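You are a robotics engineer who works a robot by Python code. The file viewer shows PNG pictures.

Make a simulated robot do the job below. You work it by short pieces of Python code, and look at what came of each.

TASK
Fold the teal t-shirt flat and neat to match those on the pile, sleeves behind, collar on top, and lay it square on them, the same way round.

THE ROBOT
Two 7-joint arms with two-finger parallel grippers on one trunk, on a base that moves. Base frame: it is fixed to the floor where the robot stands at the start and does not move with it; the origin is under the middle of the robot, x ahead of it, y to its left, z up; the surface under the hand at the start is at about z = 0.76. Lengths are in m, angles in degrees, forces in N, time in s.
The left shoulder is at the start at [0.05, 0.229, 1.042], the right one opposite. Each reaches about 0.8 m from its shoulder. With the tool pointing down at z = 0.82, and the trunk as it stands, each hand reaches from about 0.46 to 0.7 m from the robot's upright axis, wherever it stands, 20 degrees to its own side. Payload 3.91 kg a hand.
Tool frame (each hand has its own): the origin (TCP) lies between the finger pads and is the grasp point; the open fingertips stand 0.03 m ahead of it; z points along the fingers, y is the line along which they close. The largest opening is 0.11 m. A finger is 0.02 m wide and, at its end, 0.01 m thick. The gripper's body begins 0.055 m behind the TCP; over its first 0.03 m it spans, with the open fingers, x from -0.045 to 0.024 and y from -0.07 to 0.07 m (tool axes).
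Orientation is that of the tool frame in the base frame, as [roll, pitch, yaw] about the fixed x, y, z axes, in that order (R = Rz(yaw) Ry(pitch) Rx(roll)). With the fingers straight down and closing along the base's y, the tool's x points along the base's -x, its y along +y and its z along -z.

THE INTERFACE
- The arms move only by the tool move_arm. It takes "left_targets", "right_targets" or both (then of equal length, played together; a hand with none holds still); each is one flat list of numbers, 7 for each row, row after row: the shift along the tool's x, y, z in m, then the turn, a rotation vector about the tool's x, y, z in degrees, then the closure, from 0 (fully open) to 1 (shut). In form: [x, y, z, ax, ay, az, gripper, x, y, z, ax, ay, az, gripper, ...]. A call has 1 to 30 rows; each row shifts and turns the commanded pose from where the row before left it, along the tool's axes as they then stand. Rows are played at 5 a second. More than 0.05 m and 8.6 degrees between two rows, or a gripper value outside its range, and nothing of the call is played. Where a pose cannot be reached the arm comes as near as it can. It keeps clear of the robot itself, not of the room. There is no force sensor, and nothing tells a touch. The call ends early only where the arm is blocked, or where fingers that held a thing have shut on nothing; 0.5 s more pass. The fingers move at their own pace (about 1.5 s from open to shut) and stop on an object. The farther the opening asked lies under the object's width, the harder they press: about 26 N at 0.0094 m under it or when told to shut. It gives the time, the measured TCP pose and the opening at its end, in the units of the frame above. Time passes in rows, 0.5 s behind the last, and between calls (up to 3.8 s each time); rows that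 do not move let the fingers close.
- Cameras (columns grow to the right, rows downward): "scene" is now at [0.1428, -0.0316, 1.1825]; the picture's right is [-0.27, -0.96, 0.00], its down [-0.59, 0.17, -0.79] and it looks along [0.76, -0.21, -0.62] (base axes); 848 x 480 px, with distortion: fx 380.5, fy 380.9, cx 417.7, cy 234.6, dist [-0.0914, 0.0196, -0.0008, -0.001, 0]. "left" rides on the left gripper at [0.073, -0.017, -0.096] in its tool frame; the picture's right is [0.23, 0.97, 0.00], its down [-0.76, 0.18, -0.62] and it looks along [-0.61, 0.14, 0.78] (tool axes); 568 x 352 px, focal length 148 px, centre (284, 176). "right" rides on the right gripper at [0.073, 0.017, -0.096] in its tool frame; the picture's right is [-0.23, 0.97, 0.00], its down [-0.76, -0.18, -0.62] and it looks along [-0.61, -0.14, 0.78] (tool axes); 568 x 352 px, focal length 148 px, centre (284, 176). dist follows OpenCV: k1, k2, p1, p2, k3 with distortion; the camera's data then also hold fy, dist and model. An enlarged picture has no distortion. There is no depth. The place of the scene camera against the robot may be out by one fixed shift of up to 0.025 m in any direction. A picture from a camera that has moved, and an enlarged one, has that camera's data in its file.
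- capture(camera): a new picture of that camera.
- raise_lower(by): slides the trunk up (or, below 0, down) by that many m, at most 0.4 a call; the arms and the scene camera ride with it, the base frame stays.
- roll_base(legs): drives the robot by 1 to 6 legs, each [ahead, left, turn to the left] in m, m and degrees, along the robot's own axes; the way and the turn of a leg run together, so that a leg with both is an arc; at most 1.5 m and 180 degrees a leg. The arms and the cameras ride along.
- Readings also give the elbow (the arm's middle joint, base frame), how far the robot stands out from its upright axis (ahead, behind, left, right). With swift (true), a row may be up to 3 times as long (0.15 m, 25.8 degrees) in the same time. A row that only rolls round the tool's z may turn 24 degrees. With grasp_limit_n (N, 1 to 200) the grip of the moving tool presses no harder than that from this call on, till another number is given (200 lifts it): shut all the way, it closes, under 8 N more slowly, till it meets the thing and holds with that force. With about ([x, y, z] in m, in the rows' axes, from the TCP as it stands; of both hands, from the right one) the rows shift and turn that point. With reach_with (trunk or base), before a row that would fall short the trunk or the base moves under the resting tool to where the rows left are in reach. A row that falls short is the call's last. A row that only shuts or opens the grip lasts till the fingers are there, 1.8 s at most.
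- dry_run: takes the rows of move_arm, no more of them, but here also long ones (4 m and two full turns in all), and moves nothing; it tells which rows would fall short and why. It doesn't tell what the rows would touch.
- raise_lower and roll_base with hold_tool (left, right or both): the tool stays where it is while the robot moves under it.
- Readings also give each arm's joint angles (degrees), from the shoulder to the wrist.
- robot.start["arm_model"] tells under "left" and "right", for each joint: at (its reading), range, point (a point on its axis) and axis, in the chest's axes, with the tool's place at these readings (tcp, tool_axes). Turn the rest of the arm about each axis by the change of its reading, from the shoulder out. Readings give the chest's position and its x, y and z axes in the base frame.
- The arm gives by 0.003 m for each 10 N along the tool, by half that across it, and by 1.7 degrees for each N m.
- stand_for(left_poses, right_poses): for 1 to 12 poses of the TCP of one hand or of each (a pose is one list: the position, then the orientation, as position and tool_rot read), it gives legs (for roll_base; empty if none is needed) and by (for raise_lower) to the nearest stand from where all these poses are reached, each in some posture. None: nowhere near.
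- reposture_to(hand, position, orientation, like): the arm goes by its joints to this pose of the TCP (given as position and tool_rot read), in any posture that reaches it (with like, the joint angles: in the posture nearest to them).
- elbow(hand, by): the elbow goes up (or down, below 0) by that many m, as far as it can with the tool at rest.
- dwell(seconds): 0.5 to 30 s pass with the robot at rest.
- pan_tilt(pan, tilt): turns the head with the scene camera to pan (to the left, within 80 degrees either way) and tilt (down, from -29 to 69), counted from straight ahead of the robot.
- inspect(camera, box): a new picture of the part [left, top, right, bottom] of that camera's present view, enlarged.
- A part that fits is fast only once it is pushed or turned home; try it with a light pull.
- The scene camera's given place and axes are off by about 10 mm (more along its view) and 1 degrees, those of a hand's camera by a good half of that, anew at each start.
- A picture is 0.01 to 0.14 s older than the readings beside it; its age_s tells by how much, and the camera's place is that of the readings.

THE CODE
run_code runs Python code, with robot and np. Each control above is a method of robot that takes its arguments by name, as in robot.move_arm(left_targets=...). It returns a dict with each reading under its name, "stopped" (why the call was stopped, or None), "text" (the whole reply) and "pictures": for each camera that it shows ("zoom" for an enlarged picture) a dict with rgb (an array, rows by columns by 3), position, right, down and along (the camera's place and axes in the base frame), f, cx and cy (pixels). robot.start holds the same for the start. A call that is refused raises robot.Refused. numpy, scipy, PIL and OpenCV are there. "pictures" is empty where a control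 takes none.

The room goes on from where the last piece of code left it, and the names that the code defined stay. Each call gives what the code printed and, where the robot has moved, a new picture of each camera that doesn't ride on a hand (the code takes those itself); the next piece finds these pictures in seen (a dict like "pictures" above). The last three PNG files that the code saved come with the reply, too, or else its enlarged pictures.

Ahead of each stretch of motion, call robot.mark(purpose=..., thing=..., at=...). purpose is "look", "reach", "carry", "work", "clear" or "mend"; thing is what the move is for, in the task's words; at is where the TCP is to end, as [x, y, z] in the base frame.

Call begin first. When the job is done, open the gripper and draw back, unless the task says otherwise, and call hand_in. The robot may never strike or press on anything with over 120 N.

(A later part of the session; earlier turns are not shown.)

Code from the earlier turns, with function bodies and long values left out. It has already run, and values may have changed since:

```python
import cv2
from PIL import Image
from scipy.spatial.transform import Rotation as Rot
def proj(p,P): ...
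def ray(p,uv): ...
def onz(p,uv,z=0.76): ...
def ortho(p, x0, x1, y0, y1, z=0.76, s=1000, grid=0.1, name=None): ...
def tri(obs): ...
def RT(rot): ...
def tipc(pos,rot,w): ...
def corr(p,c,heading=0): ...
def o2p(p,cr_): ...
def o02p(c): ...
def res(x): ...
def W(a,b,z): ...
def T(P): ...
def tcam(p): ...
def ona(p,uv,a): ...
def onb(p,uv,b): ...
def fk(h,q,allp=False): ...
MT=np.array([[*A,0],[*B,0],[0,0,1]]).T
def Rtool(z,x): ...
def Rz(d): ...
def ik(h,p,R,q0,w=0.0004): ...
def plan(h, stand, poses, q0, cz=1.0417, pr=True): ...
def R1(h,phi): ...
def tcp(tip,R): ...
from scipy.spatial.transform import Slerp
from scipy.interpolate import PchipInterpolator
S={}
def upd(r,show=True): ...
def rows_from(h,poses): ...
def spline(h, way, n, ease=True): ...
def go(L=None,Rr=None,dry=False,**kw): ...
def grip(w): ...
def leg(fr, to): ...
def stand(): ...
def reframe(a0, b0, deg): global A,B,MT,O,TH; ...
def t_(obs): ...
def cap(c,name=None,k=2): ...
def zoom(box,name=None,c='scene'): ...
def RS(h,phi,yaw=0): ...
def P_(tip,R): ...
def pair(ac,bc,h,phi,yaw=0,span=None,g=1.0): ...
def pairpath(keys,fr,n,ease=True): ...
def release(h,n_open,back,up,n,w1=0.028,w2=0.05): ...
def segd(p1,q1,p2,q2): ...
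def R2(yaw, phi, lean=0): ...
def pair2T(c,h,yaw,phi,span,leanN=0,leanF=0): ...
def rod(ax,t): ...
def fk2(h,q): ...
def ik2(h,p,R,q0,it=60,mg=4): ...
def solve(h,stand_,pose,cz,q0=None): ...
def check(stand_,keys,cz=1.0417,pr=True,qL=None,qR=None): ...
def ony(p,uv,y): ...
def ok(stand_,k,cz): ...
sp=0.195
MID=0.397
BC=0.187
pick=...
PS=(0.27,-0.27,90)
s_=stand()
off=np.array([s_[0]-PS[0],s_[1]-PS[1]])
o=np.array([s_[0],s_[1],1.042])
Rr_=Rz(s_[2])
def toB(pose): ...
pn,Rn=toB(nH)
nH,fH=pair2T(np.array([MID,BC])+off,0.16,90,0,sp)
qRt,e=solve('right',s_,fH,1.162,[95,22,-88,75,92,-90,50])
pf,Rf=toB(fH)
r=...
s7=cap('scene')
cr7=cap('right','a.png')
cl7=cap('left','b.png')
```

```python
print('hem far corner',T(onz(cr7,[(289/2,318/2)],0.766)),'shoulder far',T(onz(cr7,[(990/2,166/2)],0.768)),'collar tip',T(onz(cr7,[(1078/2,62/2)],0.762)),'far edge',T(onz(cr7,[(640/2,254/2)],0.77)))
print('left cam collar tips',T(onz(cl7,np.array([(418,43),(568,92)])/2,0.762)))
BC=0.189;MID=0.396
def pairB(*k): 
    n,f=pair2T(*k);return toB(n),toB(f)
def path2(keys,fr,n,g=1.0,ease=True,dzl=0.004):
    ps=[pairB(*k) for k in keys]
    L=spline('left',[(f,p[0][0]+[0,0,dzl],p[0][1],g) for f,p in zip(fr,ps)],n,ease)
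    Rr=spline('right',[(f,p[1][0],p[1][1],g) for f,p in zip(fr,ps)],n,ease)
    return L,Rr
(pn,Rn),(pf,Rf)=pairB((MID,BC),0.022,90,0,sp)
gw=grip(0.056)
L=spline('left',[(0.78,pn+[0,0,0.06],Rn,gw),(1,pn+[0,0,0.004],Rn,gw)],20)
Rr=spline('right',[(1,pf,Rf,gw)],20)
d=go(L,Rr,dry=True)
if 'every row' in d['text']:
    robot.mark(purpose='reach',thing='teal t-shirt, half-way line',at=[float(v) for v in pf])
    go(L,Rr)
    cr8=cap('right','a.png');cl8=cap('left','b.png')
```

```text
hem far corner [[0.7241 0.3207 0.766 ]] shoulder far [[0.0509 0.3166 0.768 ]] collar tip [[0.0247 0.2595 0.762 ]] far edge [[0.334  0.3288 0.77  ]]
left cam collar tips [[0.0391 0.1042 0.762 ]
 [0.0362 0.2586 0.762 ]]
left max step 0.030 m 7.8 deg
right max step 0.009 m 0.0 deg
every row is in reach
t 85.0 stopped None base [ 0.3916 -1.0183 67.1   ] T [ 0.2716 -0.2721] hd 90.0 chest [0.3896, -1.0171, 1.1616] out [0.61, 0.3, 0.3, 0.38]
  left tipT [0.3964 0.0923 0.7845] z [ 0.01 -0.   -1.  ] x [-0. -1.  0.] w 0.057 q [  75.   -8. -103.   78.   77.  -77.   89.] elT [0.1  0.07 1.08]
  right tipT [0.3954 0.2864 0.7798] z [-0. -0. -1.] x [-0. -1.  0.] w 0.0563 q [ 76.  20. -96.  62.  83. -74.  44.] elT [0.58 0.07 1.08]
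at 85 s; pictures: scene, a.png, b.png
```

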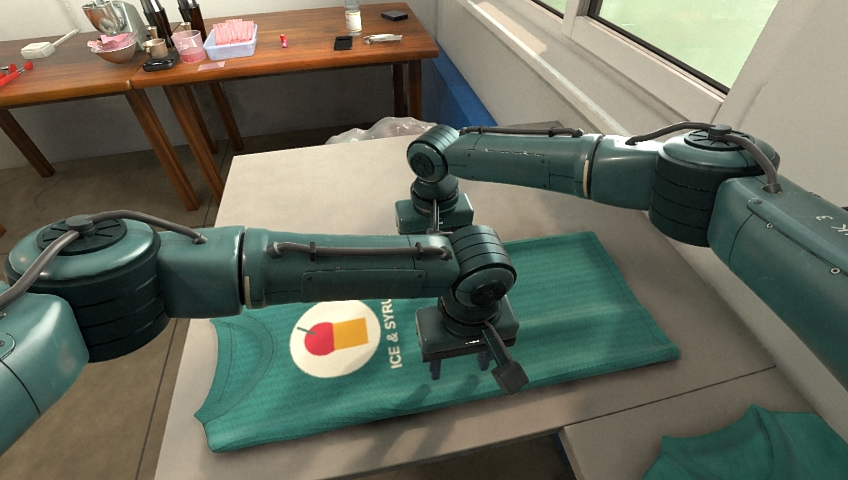

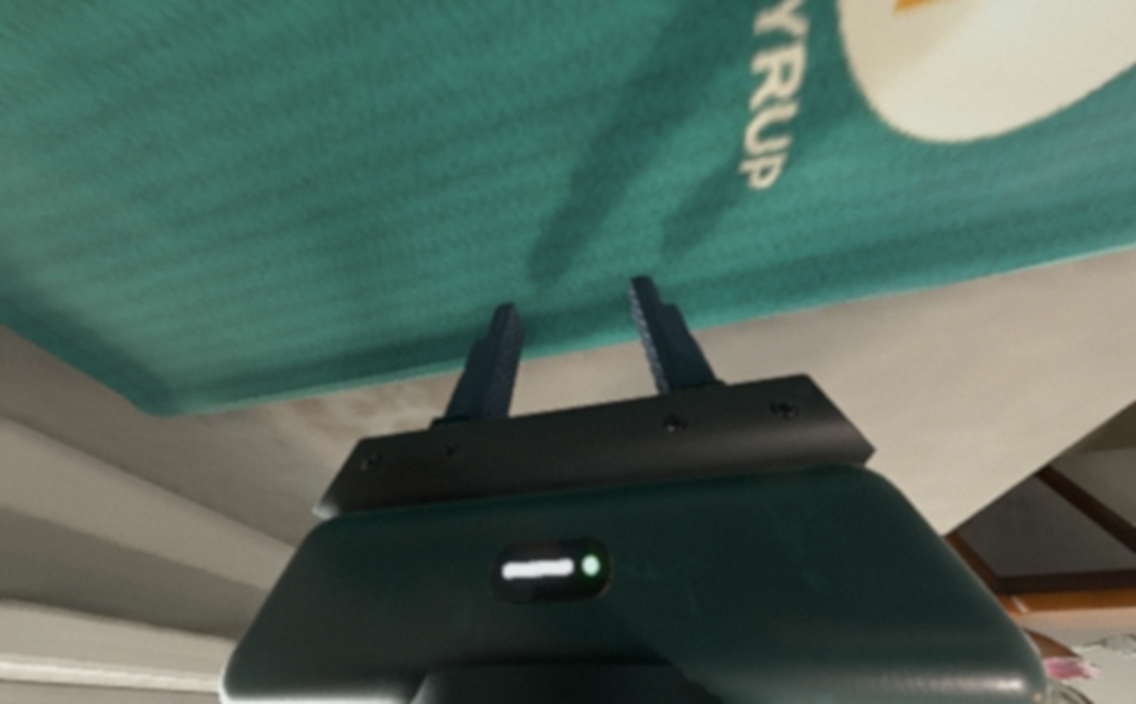

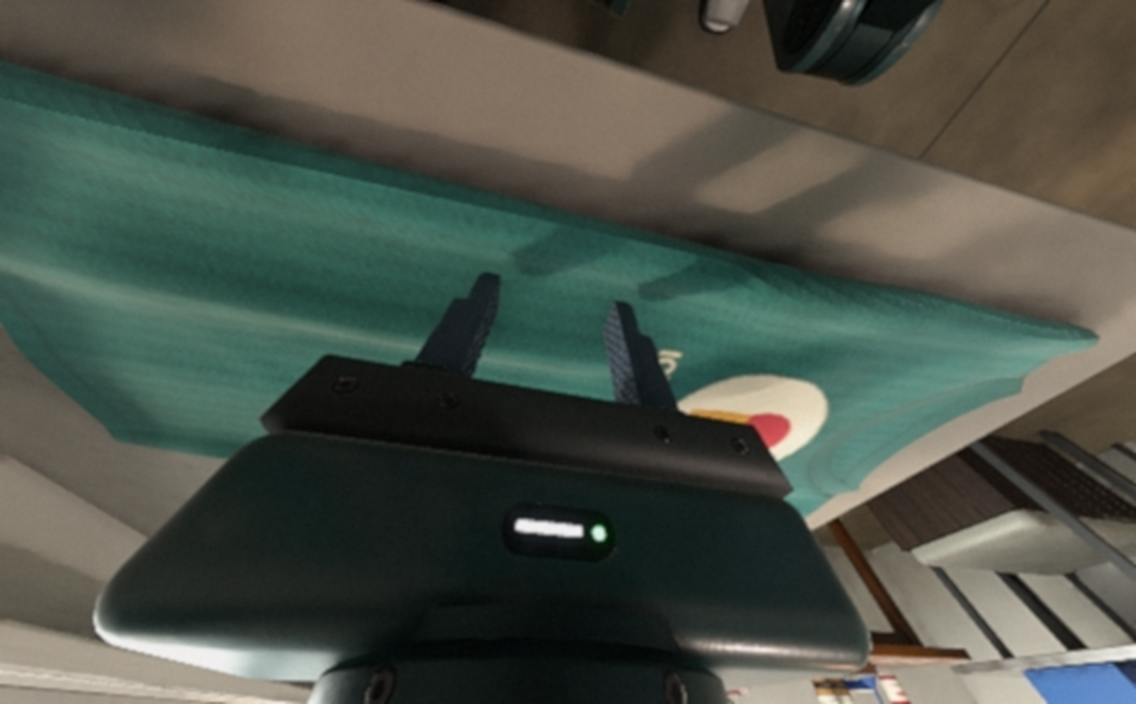

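```python
print('text end R',T(onz(cr8,[(762/2,172/2)],0.768)),'text end L',T(onz(cl8,[(668/2,355/2)],0.77)),'scene',T(onz(s7,[(384,296),(396,366)],0.77)))
lift=[((MID,BC),0.0,90,0,sp),((0.36,BC),0.07,90,8,sp),((0.23,BC),0.21,87,25,sp,2,4),((0.10,0.18),0.35,82,42,sp,4,8),((0.03,0.175),0.42,79,50,sp,5,10)]
ps=[pairB(*k) for k in lift]
d=go([(*p[0],1) for p in ps],[(*p[1],1) for p in ps],dry=True)
(pn,Rn),(pf,Rf)=pairB((MID,BC),0.0005,90,0,sp)
go(spline('left',[(1,pn+[0,0,0.004],Rn,gw)],5),spline('right',[(1,pf,Rf,gw)],5));
```

```text
text end R [[0.3021 0.2501 0.768 ]] text end L [[0.316  0.1225 0.77  ]] scene [[0.3154 0.2459 0.77  ]
 [0.3149 0.1222 0.77  ]]
left max step 0.189 m 18.1 deg
right max step 0.180 m 18.8 deg
every row is in reach
t 86.7 stopped None base [ 0.3915 -1.0183 67.1   ] T [ 0.2716 -0.2722] hd 90.0 chest [0.3888, -1.0177, 1.1618] out [0.61, 0.3, 0.3, 0.38]
  left tipT [0.3961 0.0914 0.7662] z [ 0.  0. -1.] x [-0. -1. -0.] w 0.0556 q [  73.   -9. -104.   76.   76.  -75.   89.] elT [0.11 0.06 1.07]
  right tipT [0.3952 0.2861 0.7619] z [ 0.01 -0.   -1.  ] x [-0. -1.  0.] w 0.0563 q [ 74.  18. -97.  60.  82. -72.  44.] elT [0.58 0.07 1.07]
at 87 s; pictures: scene
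```

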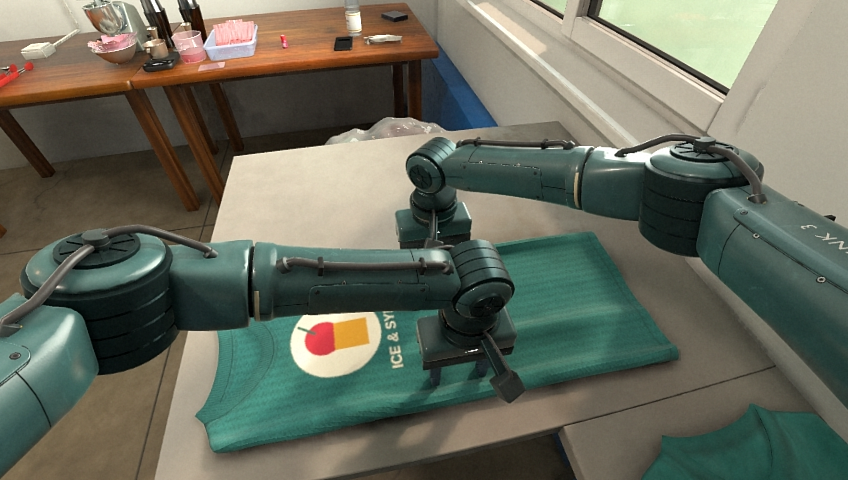

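```python
cr9=cap('right');cl9=cap('left');s9=cap('scene')
ims=[]
for n,c,h,z in(('a',cr9,'right',0.764),('b',cl9,'left',0.768)):
    im=ortho(tcam(c),0.2,0.55,0.02,0.36,z=z,s=2600,grid=0.05)
    for q in T(tipc(S[h]['p'],Rot.from_matrix(S[h]['R']).as_euler('xyz',degrees=True),S[h]['w'])):
        cv2.circle(im,(int((0.36-q[1])*2600),int((0.55-q[0])*2600)),3,(255,0,0),-1)
    Image.fromarray(im).save(n+'.png')
z=zoom([340,130,560,410]);im=z['rgb'].copy()
for h in('left','right'):
    R=S[h]['R'];pts=list(tipc(S[h]['p'],Rot.from_matrix(R).as_euler('xyz',degrees=True),S[h]['w']))+[S[h]['p']+R@np.array([x,y,-0.085]) for x in(0.024,-0.045) for y in(-0.07,0.07)]+[S[h]['p']+R@np.array([0,0,-0.19])]
    for q in proj(z,pts): cv2.circle(im,(int(q[0]),int(q[1])),2,(255,0,0),-1)
Image.fromarray(im).resize((im.shape[1]*2,im.shape[0]*2),Image.LANCZOS).save('c.png')
```

```text
at 87 s; pictures: a.png, b.png, c.png
```

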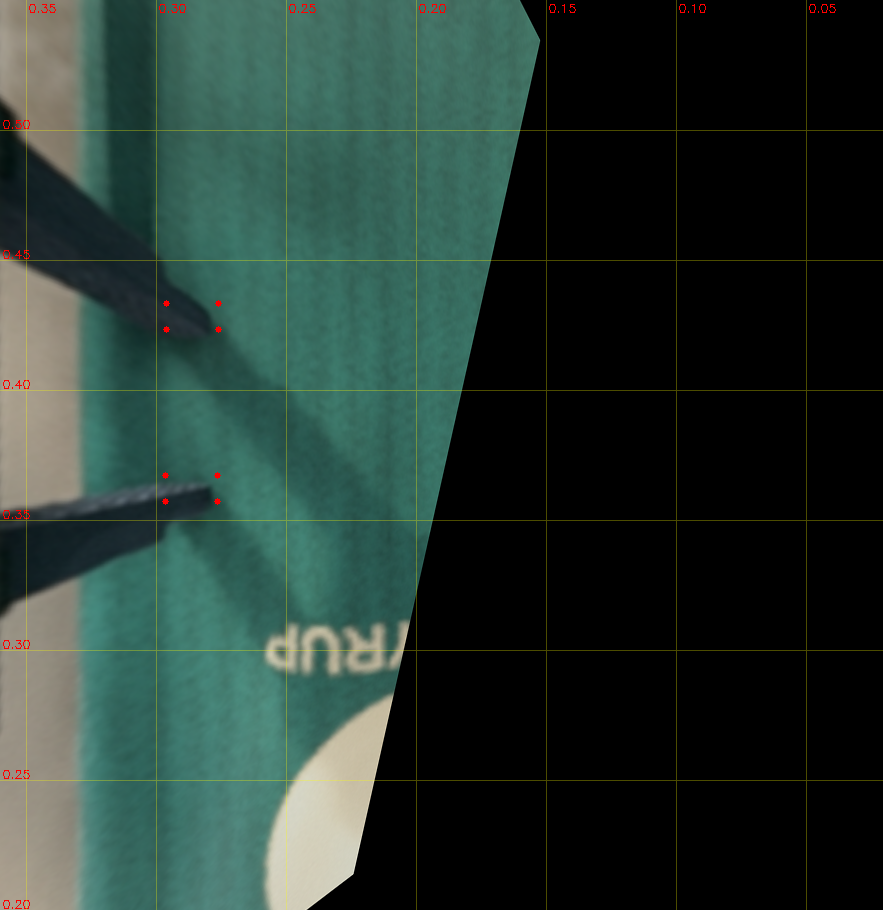

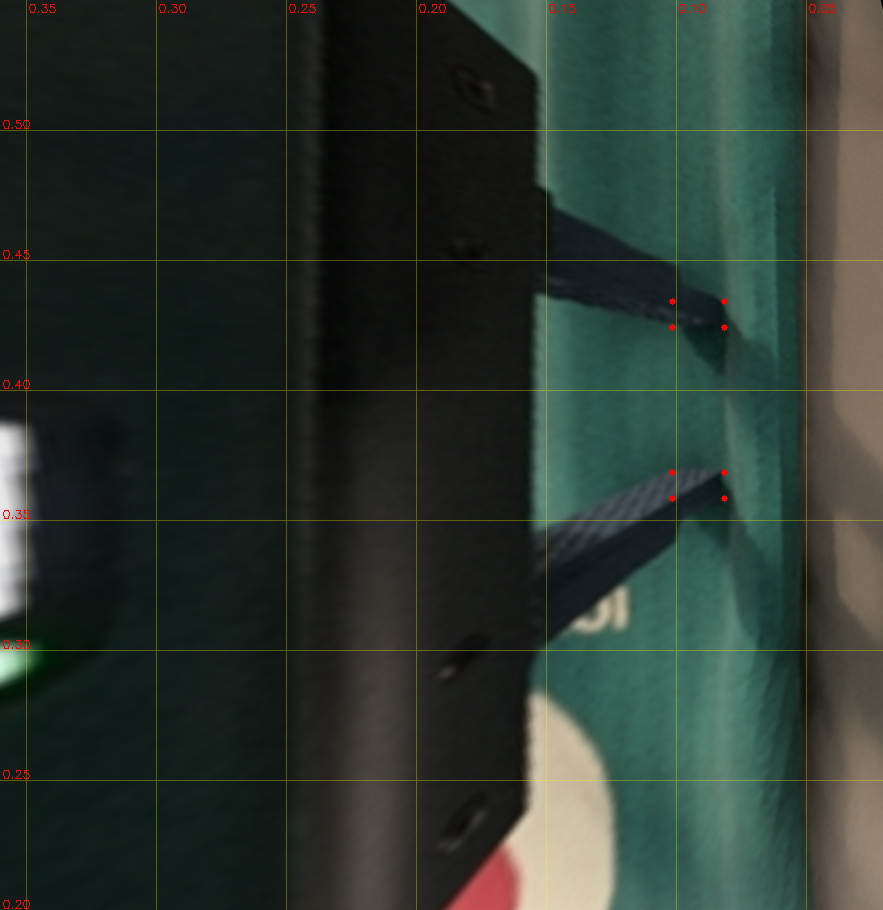

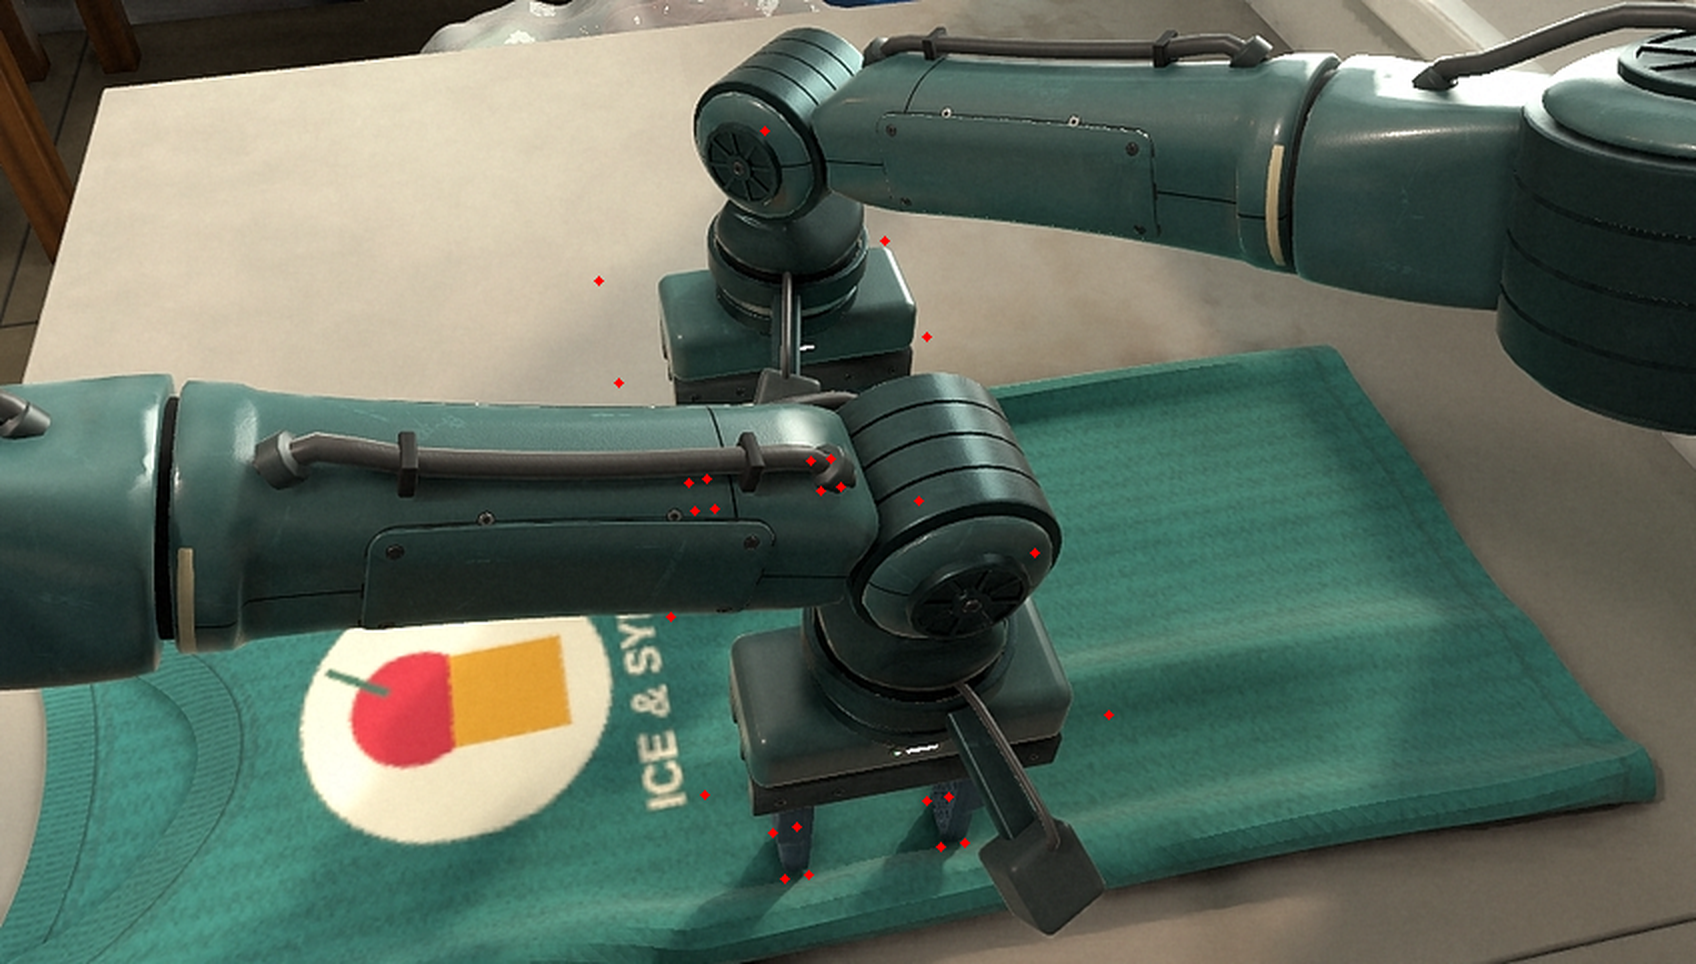

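```python
robot.mark(purpose='reach',thing='teal t-shirt, pinch on the half-way line',at=[float(v) for v in W(MID-0.012,BC+sp/2,0.792)])
def rel(h,dT):  # table-frame shift -> tool axes
    return list(S[h]['R'].T@(MT@np.array(dT,float)))
rt=[]
for dT in([0,0,0.013],[-0.003,0,0.005],[-0.008,0,0],[-0.001,0,-0.006],[0,0,-0.008],[0,0,-0.004]): rt+=rel('right',dT)+[0,0,0,gw]
r=upd(robot.move_arm(right_targets=[float(v) for v in rt]))
cr9=cap('right');print('text',T(onz(cr9,[(790/2,215/2)],0.764)))
im=ortho(tcam(cr9),0.2,0.55,0.02,0.36,z=0.764,s=2600,grid=0.05,name='a.png')
```

```text
t 88.2 stopped None base [ 0.3916 -1.0183 67.1   ] T [ 0.2716 -0.2721] hd 90.0 chest [0.3888, -1.0179, 1.1619] out [0.61, 0.3, 0.3, 0.37]
  left tipT [0.3961 0.0914 0.7662] z [ 0.  0. -1.] x [-0. -1. -0.] w 0.0556 q [  73.   -9. -104.   76.   75.  -75.   89.] elT [0.11 0.07 1.07]
  right tipT [0.3837 0.2866 0.7617] z [ 0. -0. -1.] x [-0. -1.  0.] w 0.0563 q [ 73.  17. -96.  58.  82. -73.  44.] elT [0.57 0.07 1.07]
text [[0.2842 0.2657 0.764 ]]
at 88 s; pictures: scene, a.png
```

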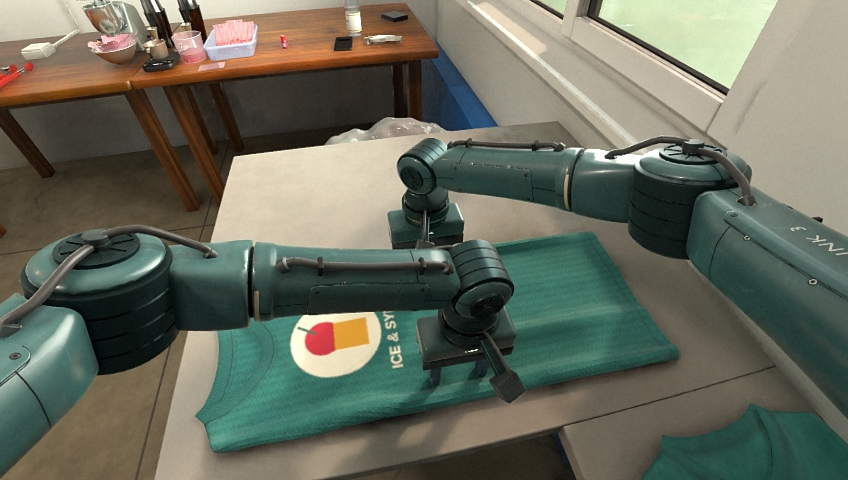

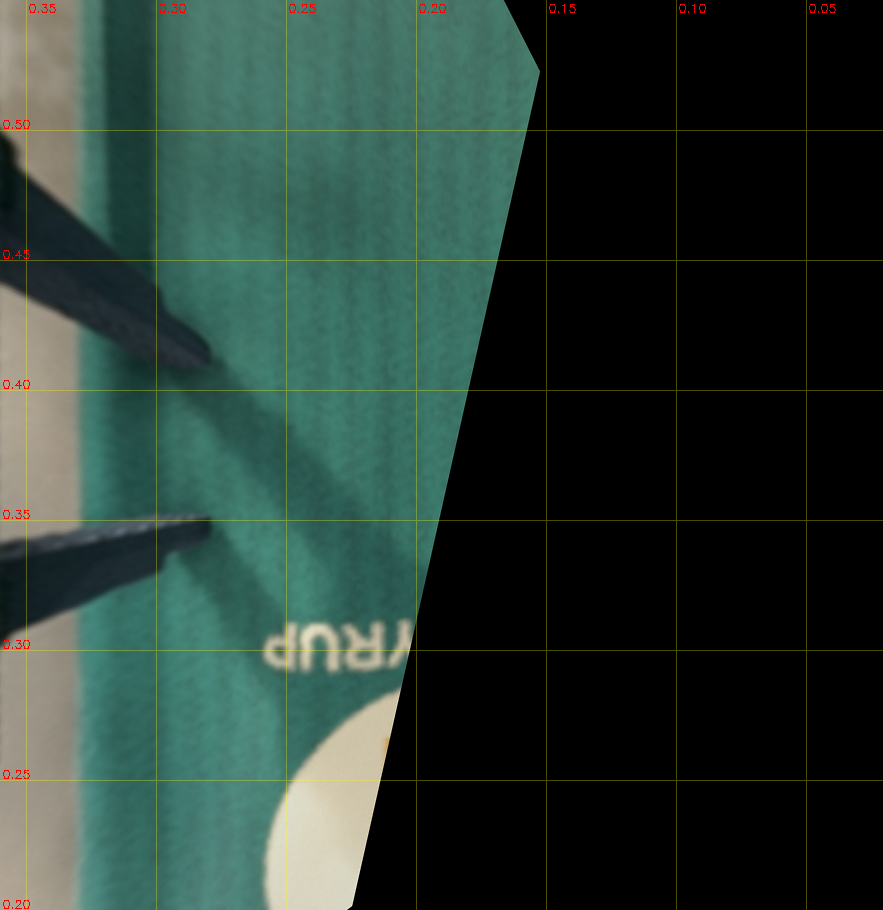

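```python
n=14;t_rows=[]
for i in range(n):
    t_rows+=[0,0,-0.00006,0,0,0,gw+(1-gw)*min(1,(i+1)/(n-2))]
r=upd(robot.move_arm(left_targets=t_rows,right_targets=t_rows));S['left']['g']=S['right']['g']=1.0
zl=zoom([190,70,370,182],'a.png',c='left');zr=zoom([200,70,380,182],'b.png',c='right')
```

```text
t 98.5 stopped None base [ 0.3916 -1.0183 67.1   ] T [ 0.2716 -0.2721] hd 90.0 chest [0.3891, -1.0175, 1.1611] out [0.61, 0.3, 0.3, 0.37]
  left tipT [0.3958 0.0909 0.7663] z [-0. -0. -1.] x [ 0. -1.  0.] w 0.0084 q [  73.   -9. -105.   76.   77.  -75.   89.] elT [0.11 0.07 1.07]
  right tipT [0.3837 0.2865 0.762 ] z [ 0.  0. -1.] x [ 0. -1. -0.] w 0.0077 q [ 74.  17. -97.  59.  83. -72.  44.] elT [0.57 0.07 1.08]
at 99 s; pictures: scene, a.png, b.png
```

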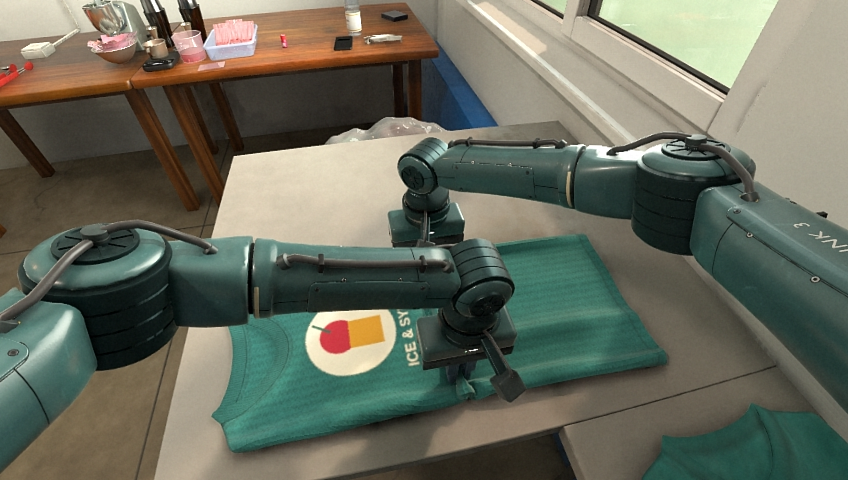

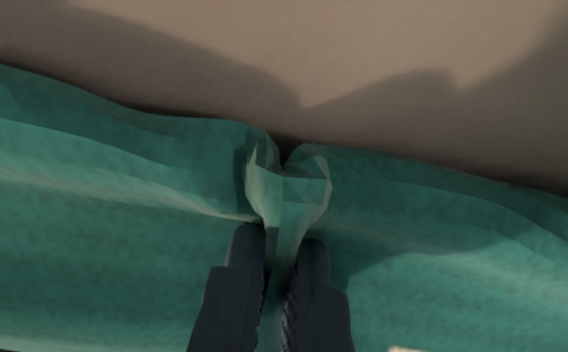

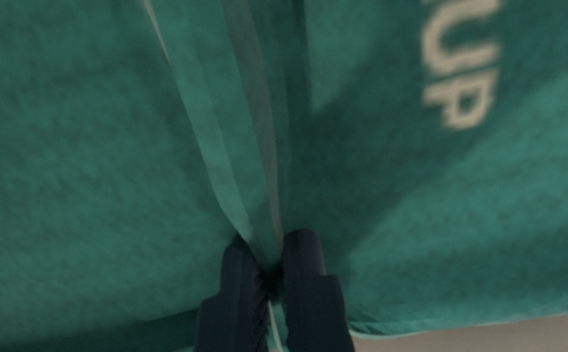

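```python
OFFR=0.012
def path2(keys,fr,n,g=1.0,ease=True,dzl=0.004):
    ps=[pairB(*k) for k in keys];lf=Rz(S['base'][2])@np.array([0,OFFR,0])
    L=spline('left',[(f,p[0][0]+[0,0,dzl],p[0][1],g) for f,p in zip(fr,ps)],n,ease)
    Rr=spline('right',[(f,p[1][0]+lf,p[1][1],g) for f,p in zip(fr,ps)],n,ease)
    return L,Rr
lift=[((0.37,BC),0.06,90,7,sp),((0.24,BC),0.21,87,25,sp,1,3),((0.115,0.18),0.345,83,42,sp,3,6),((0.05,0.172),0.415,80,48,sp,4,8)]
L,Rr=path2(lift,[0.13,0.49,0.83,1],28)
d=go(L,Rr,dry=True)
if 'every row' in d['text']:
    robot.mark(purpose='work',thing='teal t-shirt, fold in half',at=[float(v) for v in Rr[-1][0]])
    go(L,Rr)
    cr9=cap('right','a.png');cl9=cap('left','b.png')
```

```text
left max step 0.026 m 2.5 deg
right max step 0.025 m 2.5 deg
every row is in reach
t 104.6 stopped None base [ 0.3915 -1.0183 67.1   ] T [ 0.2716 -0.2722] hd 90.0 chest [0.3896, -1.0169, 1.1606] out [0.56, 0.3, 0.41, 0.3]
  left tipT [0.0336 0.0766 1.1751] z [-0.72  0.2  -0.67] x [-0.23 -0.97 -0.05] w 0.0077 q [ 153.   24. -122.  120.  114. -109.   58.] elT [-0.07 -0.08  1.41]
  right tipT [0.0531 0.2671 1.1698] z [-0.7   0.27 -0.66] x [-0.27 -0.96 -0.09] w 0.007 q [ 99.  -3. -72.  63.  92. -61.  81.] elT [0.46 0.08 1.22]
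at 105 s; pictures: scene, a.png, b.png
```

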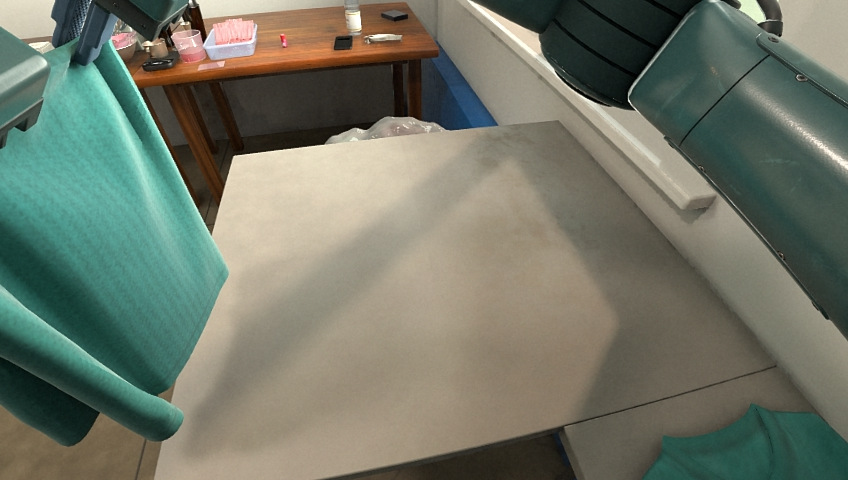

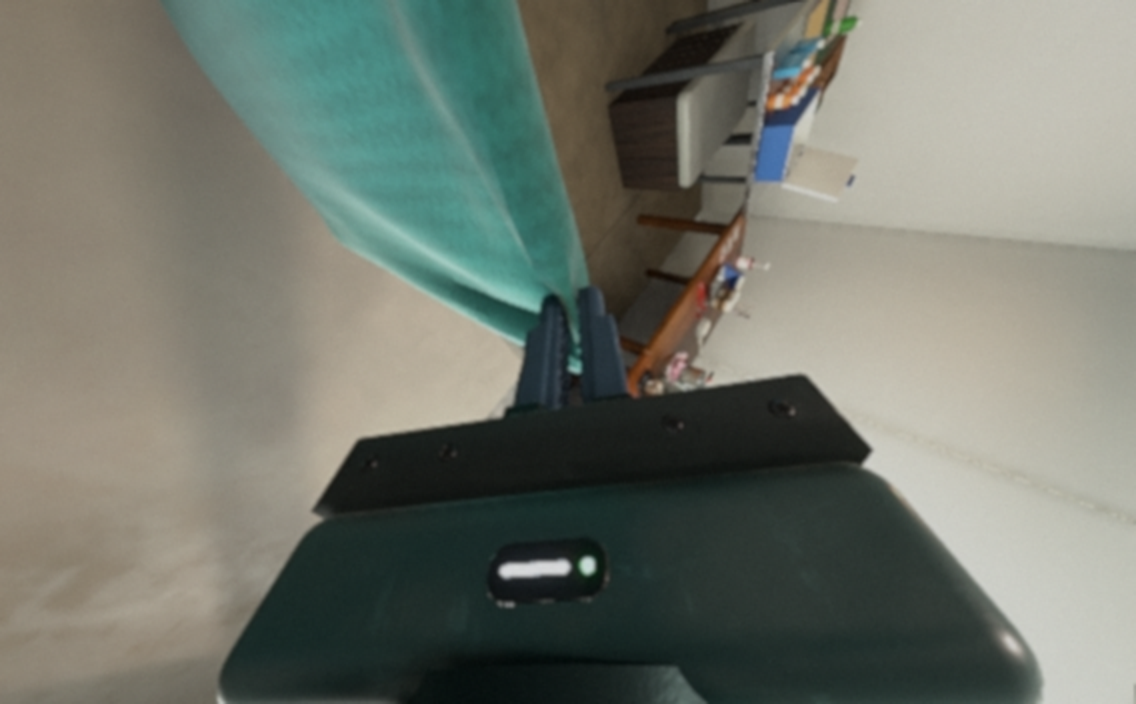

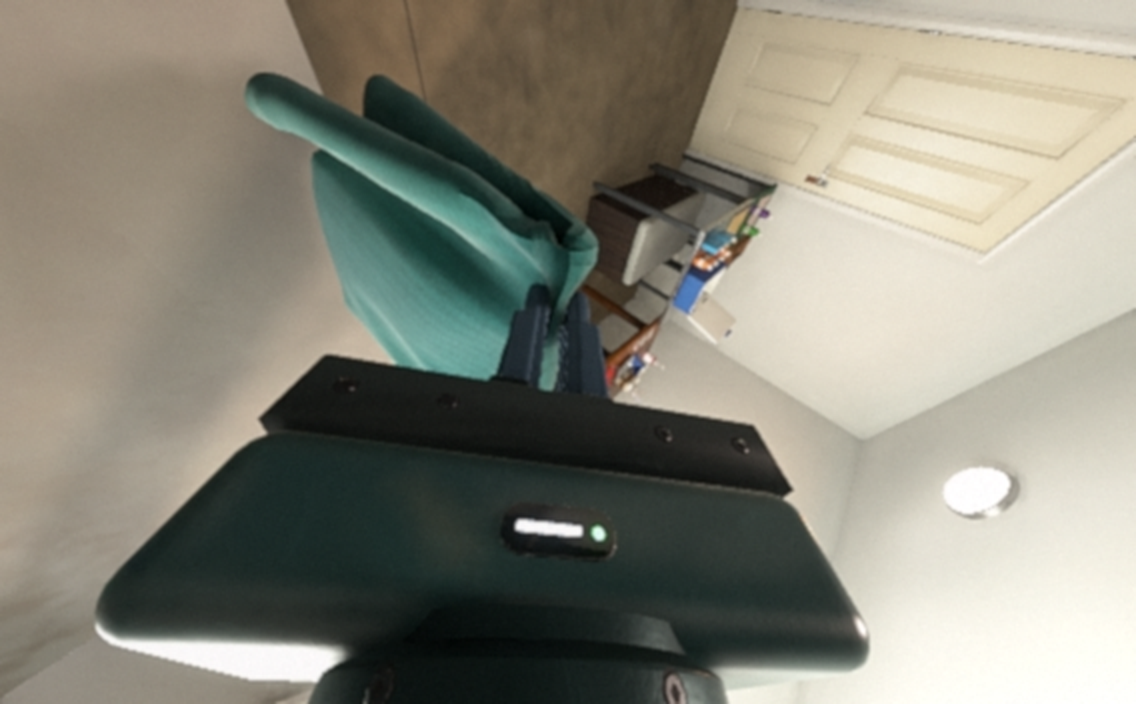

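```python
s9=cap('scene');cl9=cap('left');cr9=cap('right')
print('hem near',t_([(s9,(172,432)),(cl9,(255/2,88/2))]))
print('shoulder near',t_([(s9,(72,443)),(cl9,(376/2,80/2))]))
print('hem dip',t_([(s9,(160,393)),(cl9,(316/2,153/2))]))
print('hem far',t_([(s9,(229,273)),(cr9,(340/2,240/2))]))
zoom([0,200,280,470],'a.png');zoom([110,20,330,190],'b.png',c='left');
```

```text
hem near (array([0.0648, 0.0483, 0.8579]), [array([ 0.1, -0.2]), array([-0. , -0.2])])
shoulder near (array([-0.0201,  0.0411,  0.8861]), [array([-0.2,  0.3]), array([-0. ,  0.2])])
hem dip (array([0.0453, 0.0936, 0.8641]), [array([ 0.7, -1.2]), array([-0. , -0.8])])
hem far (array([0.0815, 0.2783, 0.8395]), [array([-5.4,  3.1]), array([-0.9,  3.8])])
at 106 s; pictures: a.png, b.png
```

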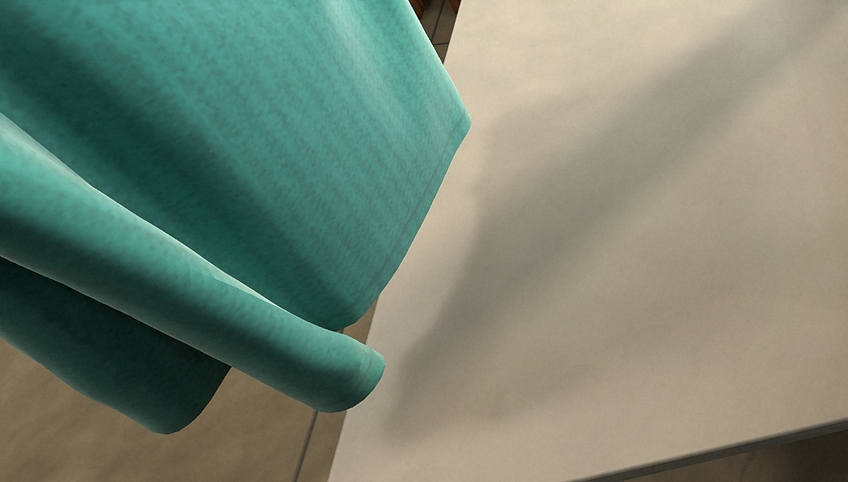

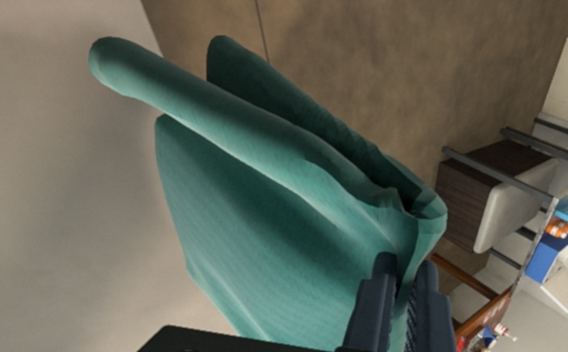

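```python
def ok(stand_,k,cz):
    e,c=check(stand_,[k],cz,False,S['left']['q'],S['right']['q']);return e<0.002 and c>0.125
for cz in (1.16,):
  for a_ in (0.30,0.32):
    for b_ in (-0.33,-0.37,-0.41):
      for hd in (0,8,16):
        st_=(a_,b_,hd)
        s_=[(b0,ph) for b0 in (0.02,-0.02) for ph in (40,50,60) if ok(st_,((0.704,b0),0.36,0,ph,sp,4,8),cz)]
        e_=[ph for ph in (20,28,35,42) if ok(st_,((0.704,-0.372),0.058,0,ph,sp,4,8),cz)]
        print(cz,st_,'start',s_,'end',e_)
```

```text
1.16 (0.3, -0.33, 0) start [(-0.02, 50), (-0.02, 60)] end [20, 28, 35]
1.16 (0.3, -0.33, 8) start [(0.02, 50), (0.02, 60), (-0.02, 40), (-0.02, 50), (-0.02, 60)] end [20, 28]
1.16 (0.3, -0.33, 16) start [(0.02, 40), (0.02, 50), (0.02, 60), (-0.02, 40), (-0.02, 50), (-0.02, 60)] end []
1.16 (0.3, -0.37, 0) start [] end [20, 28, 35, 42]
1.16 (0.3, -0.37, 8) start [(0.02, 60), (-0.02, 50), (-0.02, 60)] end [20, 28, 35]
1.16 (0.3, -0.37, 16) start [(0.02, 40), (0.02, 50), (0.02, 60), (-0.02, 40), (-0.02, 50), (-0.02, 60)] end [20, 28]
1.16 (0.3, -0.41, 0) start [] end [20, 28, 35, 42]
1.16 (0.3, -0.41, 8) start [(-0.02, 60)] end [20, 28, 35, 42]
1.16 (0.3, -0.41, 16) start [(0.02, 60), (-0.02, 40), (-0.02, 50), (-0.02, 60)] end [20, 28, 35]
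1.16 (0.32, -0.33, 0) start [(-0.02, 50), (-0.02, 60)] end [20, 28, 35]
1.16 (0.32, -0.33, 8) start [(0.02, 40), (0.02, 50), (0.02, 60), (-0.02, 40), (-0.02, 50), (-0.02, 60)] end [20, 28]
1.16 (0.32, -0.33, 16) start [(0.02, 40), (0.02, 50), (0.02, 60), (-0.02, 40), (-0.02, 50), (-0.02, 60)] end []
1.16 (0.32, -0.37, 0) start [] end [20, 28, 35, 42]
1.16 (0.32, -0.37, 8) start [(0.02, 60), (-0.02, 40), (-0.02, 50), (-0.02, 60)] end [20, 28, 35]
1.16 (0.32, -0.37, 16) start [(0.02, 40), (0.02, 50), (0.02, 60), (-0.02, 40), (-0.02, 50), (-0.02, 60)] end [20, 28]
1.16 (0.32, -0.41, 0) start [] end [20, 28, 35, 42]
1.16 (0.32, -0.41, 8) start [(-0.02, 60)] end [20, 28, 35, 42]
1.16 (0.32, -0.41, 16) start [(0.02, 50), (0.02, 60), (-0.02, 40), (-0.02, 50), (-0.02, 60)] end [20, 28, 35]
at 106 s; pictures: none, as the robot has not moved
```

```python
robot.mark(purpose='carry',thing='folded teal t-shirt to the pile',at=[float(v) for v in W(0.79,-0.08,1.19)])
upd(robot.pan_tilt(pan=10,tilt=50),False)
mid=(0.245,-0.345,35);end=(0.295,-0.368,10)
r=upd(robot.roll_base(legs=[leg(stand(),mid),leg(mid,end)]));print(r['text'][-80:])
s10=cap('scene');cr10=cap('right','a.png');cl10=cap('left','b.png')
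ortho(tcam(s10),0.4,0.95,-0.55,0.3,z=0.7585,s=1200,grid=0.05,name='c.png');
```

```text
t 111.5 stopped None base [  0.3737  -1.11   -12.3   ] T [ 0.2909 -0.3636] hd 10.6 chest [0.374, -1.1139, 1.1607] out [0.56, 0.3, 0.41, 0.3]
  left tipT [ 0.5925 -0.073   1.1749] z [ 0.06  0.74 -0.67] x [-1.    0.05 -0.05] w 0.0077 q [ 153.   24. -122.  120.  114. -109.   58.] elT [0.42 0.   1.41]
  right tipT [ 0.7841 -0.0572  1.1696] z [ 0.13  0.74 -0.66] x [-0.99  0.1  -0.09] w 0.0066 q [ 99.  -3. -72.  63.  92. -61.  81.] elT [ 0.68 -0.49  1.21]
, [0.2142, 0.9768, -0.0006], [0.0002, 0.0006, 1.0]]
head pan, tilt: [10.0, 50.0]
at 112 s; pictures: scene, a.png, b.png, c.png
```

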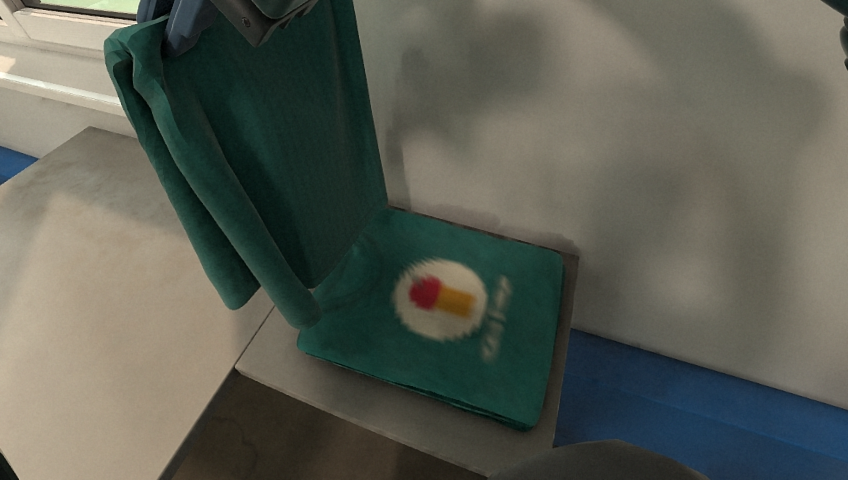

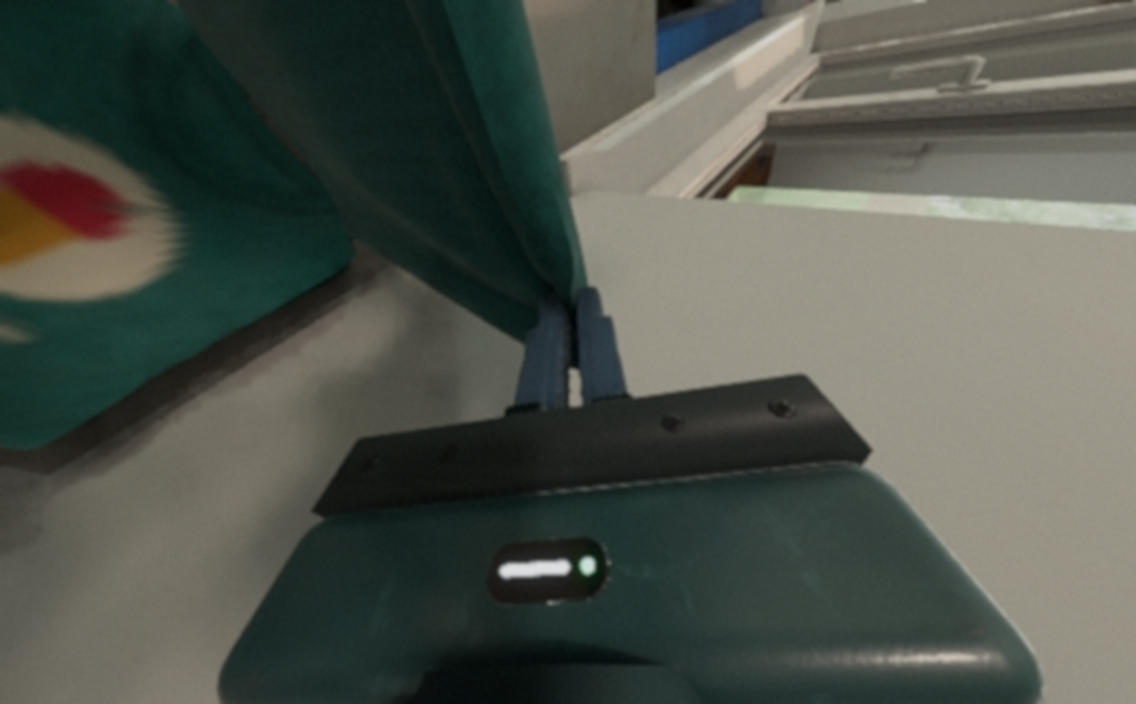

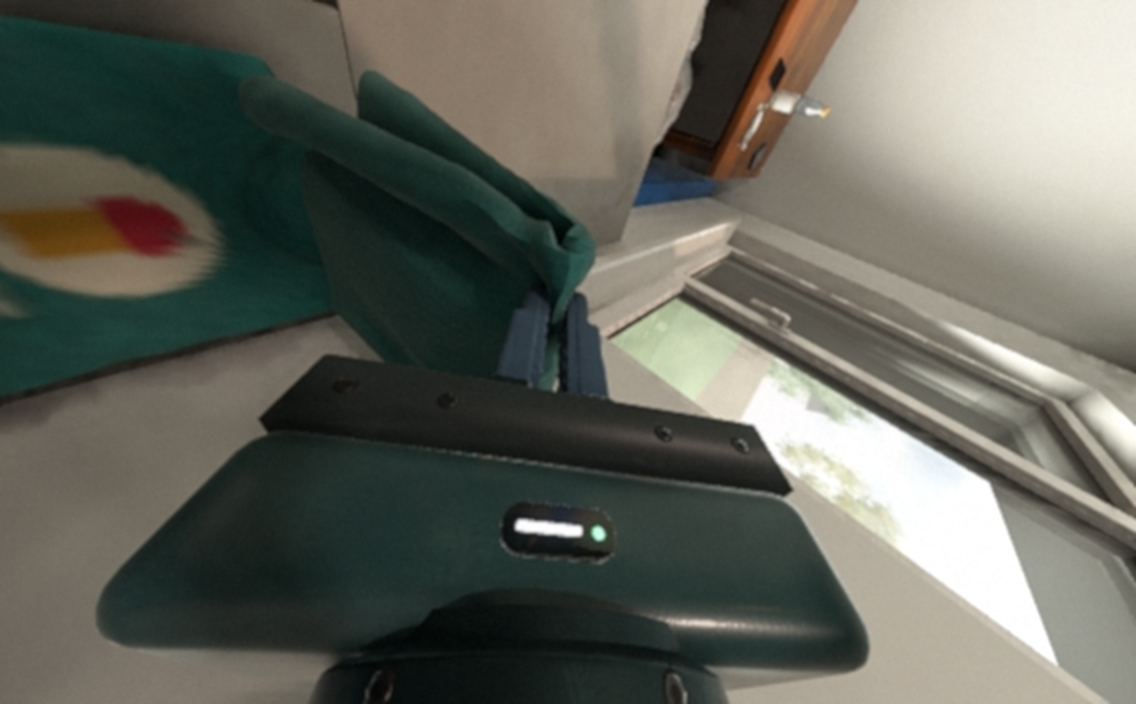

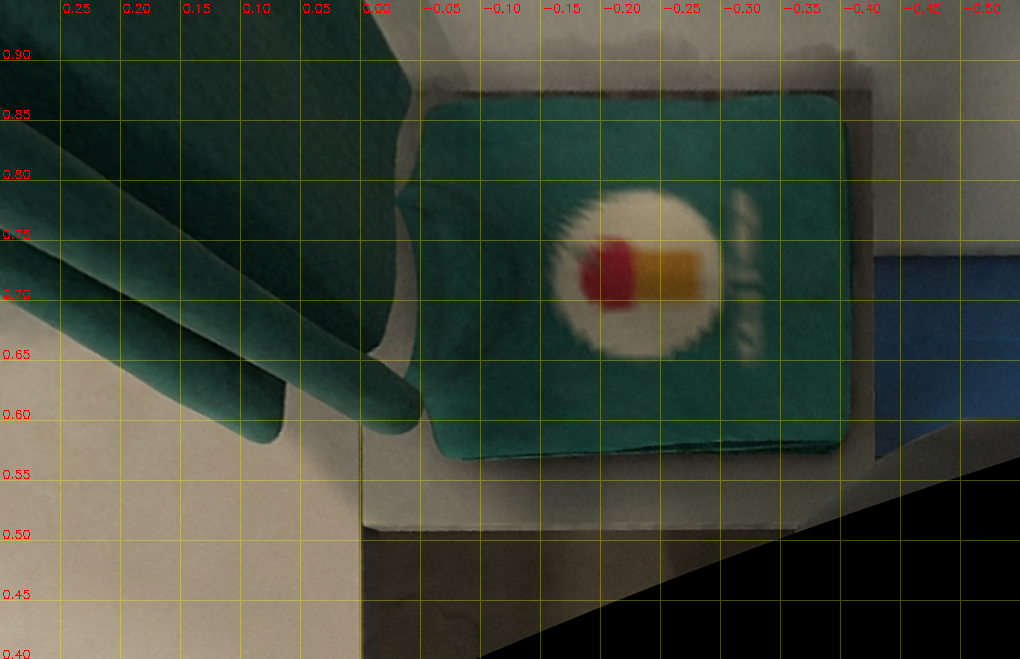

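```python
print('red/yellow border',t_([(s10,(440,297)),(cl10,(118/2,229/2))]))
print('pile near shoulder',t_([(s10,(297,345)),(cl10,(262/2,60/2))]))
print('pile far fold corner',t_([(s10,(562,256)),(cr10,(35/2,446/2))]))
zoom([220,110,340,210],'a.png',c='left');zoom([225,110,345,210],'b.png',c='right')
zq=zoom([270,190,600,450]);ortho(tcam(zq),0.5,0.9,-0.47,0.03,z=0.79,s=2000,grid=0.05,name='c.png');
```

```text
red/yellow border (array([ 0.7094, -0.2332,  0.7719]), [array([-1. ,  0.9]), array([-0.1,  1.1])])
pile near shoulder (array([ 0.5602, -0.0855,  0.7968]), [array([-0.9,  0.5]), array([-0.2,  0.7])])
pile far fold corner (array([ 0.8463, -0.3926,  0.7755]), [array([-2.3,  1.1]), array([-1.1,  2.4])])
at 116 s; pictures: a.png, b.png, c.png
```

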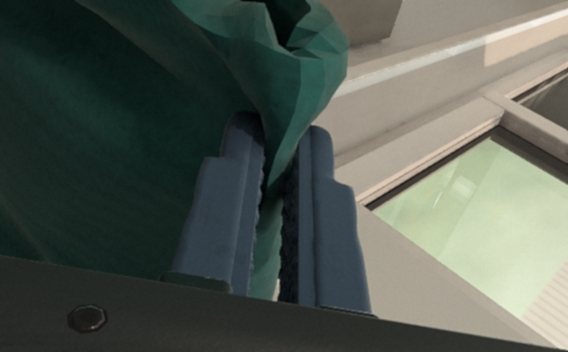

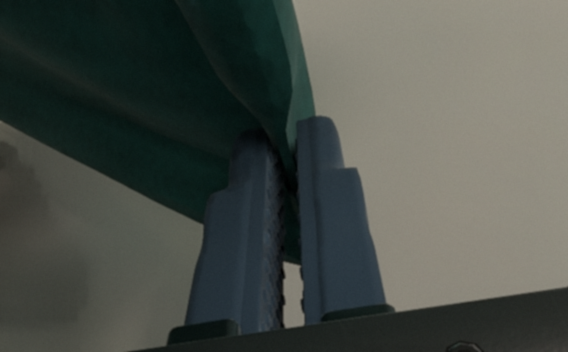

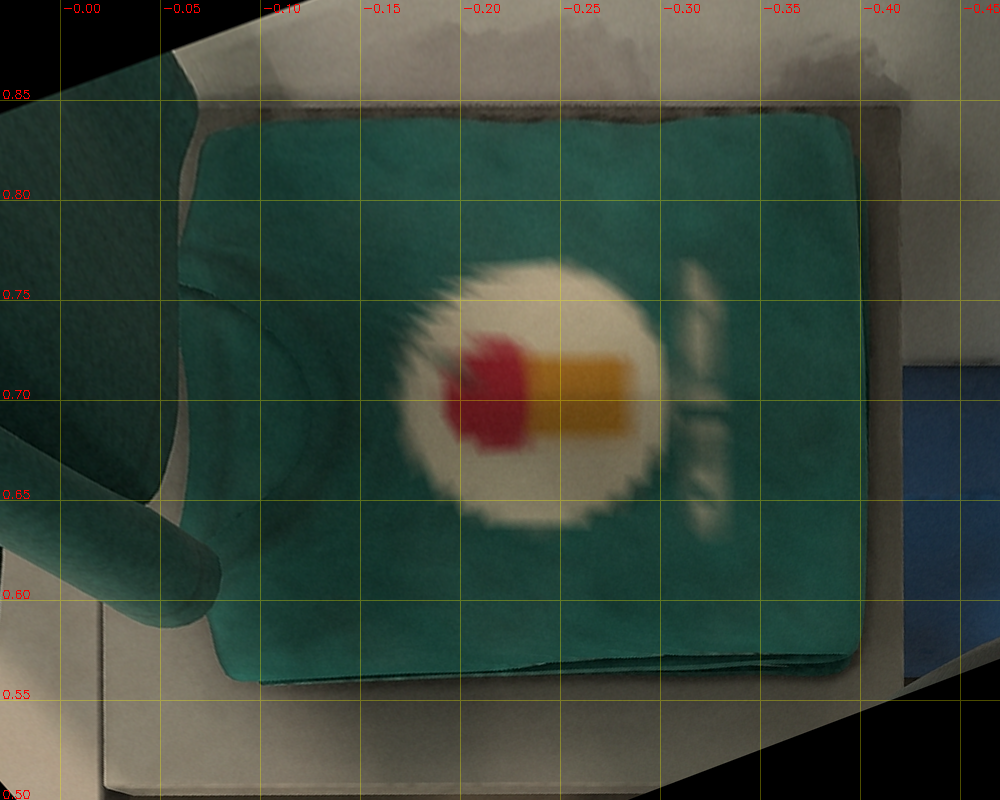

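```python
AC=0.702
keys=[((0.698,-0.02),0.39,0,53,sp,4,8),((AC,0.0),0.352,0,55,sp,4,8),((AC,-0.035),0.342,0,53,sp,4,8),((AC,-0.10),0.336,0,50,sp,4,8),((AC,-0.205),0.24,0,44,sp,4,8)]
L,Rr=path2(keys,[0.17,0.33,0.46,0.64,1],26,ease=False)
# slow the two ends
def path2u(keys,fr,u,g=1.0,dzl=0.004):
    ps=[pairB(*k) for k in keys];lf=Rz(S['base'][2])@np.array([0,OFFR,0]);out=[]
    for h,i,o in(('left',0,np.array([0,0,dzl])),('right',1,lf)):
        ts=[0]+list(fr);f=PchipInterpolator(ts,np.array([S[h]['p']]+[p[i][0]+o for p in ps]));sl=Slerp(ts,Rot.from_matrix([S[h]['R']]+[p[i][1] for p in ps]))
        out.append([(f(t),sl(t).as_matrix(),g) for t in u])
    return out
u=np.arange(1,27)/26;u=0.7*u+0.3*(0.5-0.5*np.cos(np.pi*u))
L,Rr=path2u(keys,[0.17,0.33,0.46,0.64,1],np.clip(u,0,1))
d=go(L,Rr,dry=True)
rest=[pairB(*k) for k in [((AC,-0.30),0.145,0,38,sp,4,8),((AC,-0.378),0.055,0,32,sp,4,8)]]
lf=Rz(S['base'][2])@np.array([0,OFFR,0])
d2=go(L[2::3]+[(*p[0],1) for p in rest],Rr[2::3]+[(p[1][0]+lf,p[1][1],1) for p in rest],dry=True)
if 'every row' in d['text']:
    robot.mark(purpose='carry',thing='folded teal t-shirt onto the pile',at=[float(v) for v in Rr[-1][0]])
    go(L,Rr)
    s11=cap('scene');cr11=cap('right','a.png');cl11=cap('left','b.png');zoom([200,150,480,400],'c.png')
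```

```text
left max step 0.017 m 1.1 deg
right max step 0.017 m 1.1 deg
every row is in reach
left max step 0.161 m 7.0 deg
right max step 0.158 m 7.0 deg
every row is in reach
t 121.2 stopped None base [  0.3737  -1.1102 -12.3   ] T [ 0.2909 -0.3638] hd 10.6 chest [0.374, -1.1146, 1.1607] out [0.55, 0.3, 0.3, 0.4]
  left tipT [ 0.6048 -0.2061  1.0014] z [ 0.07  0.69 -0.72] x [-1.    0.05 -0.05] w 0.0077 q [ 128.   -4. -120.  114.  113.  -94.   86.] elT [ 0.55 -0.13  1.34]
  right tipT [ 0.7972 -0.1945  0.9982] z [ 0.14  0.69 -0.71] x [-0.99  0.1  -0.1 ] w 0.0063 q [ 82.  24. -81.  92.  83. -52.  82.] elT [ 0.69 -0.63  1.12]
at 122 s; pictures: scene, a.png, b.png, c.png
```

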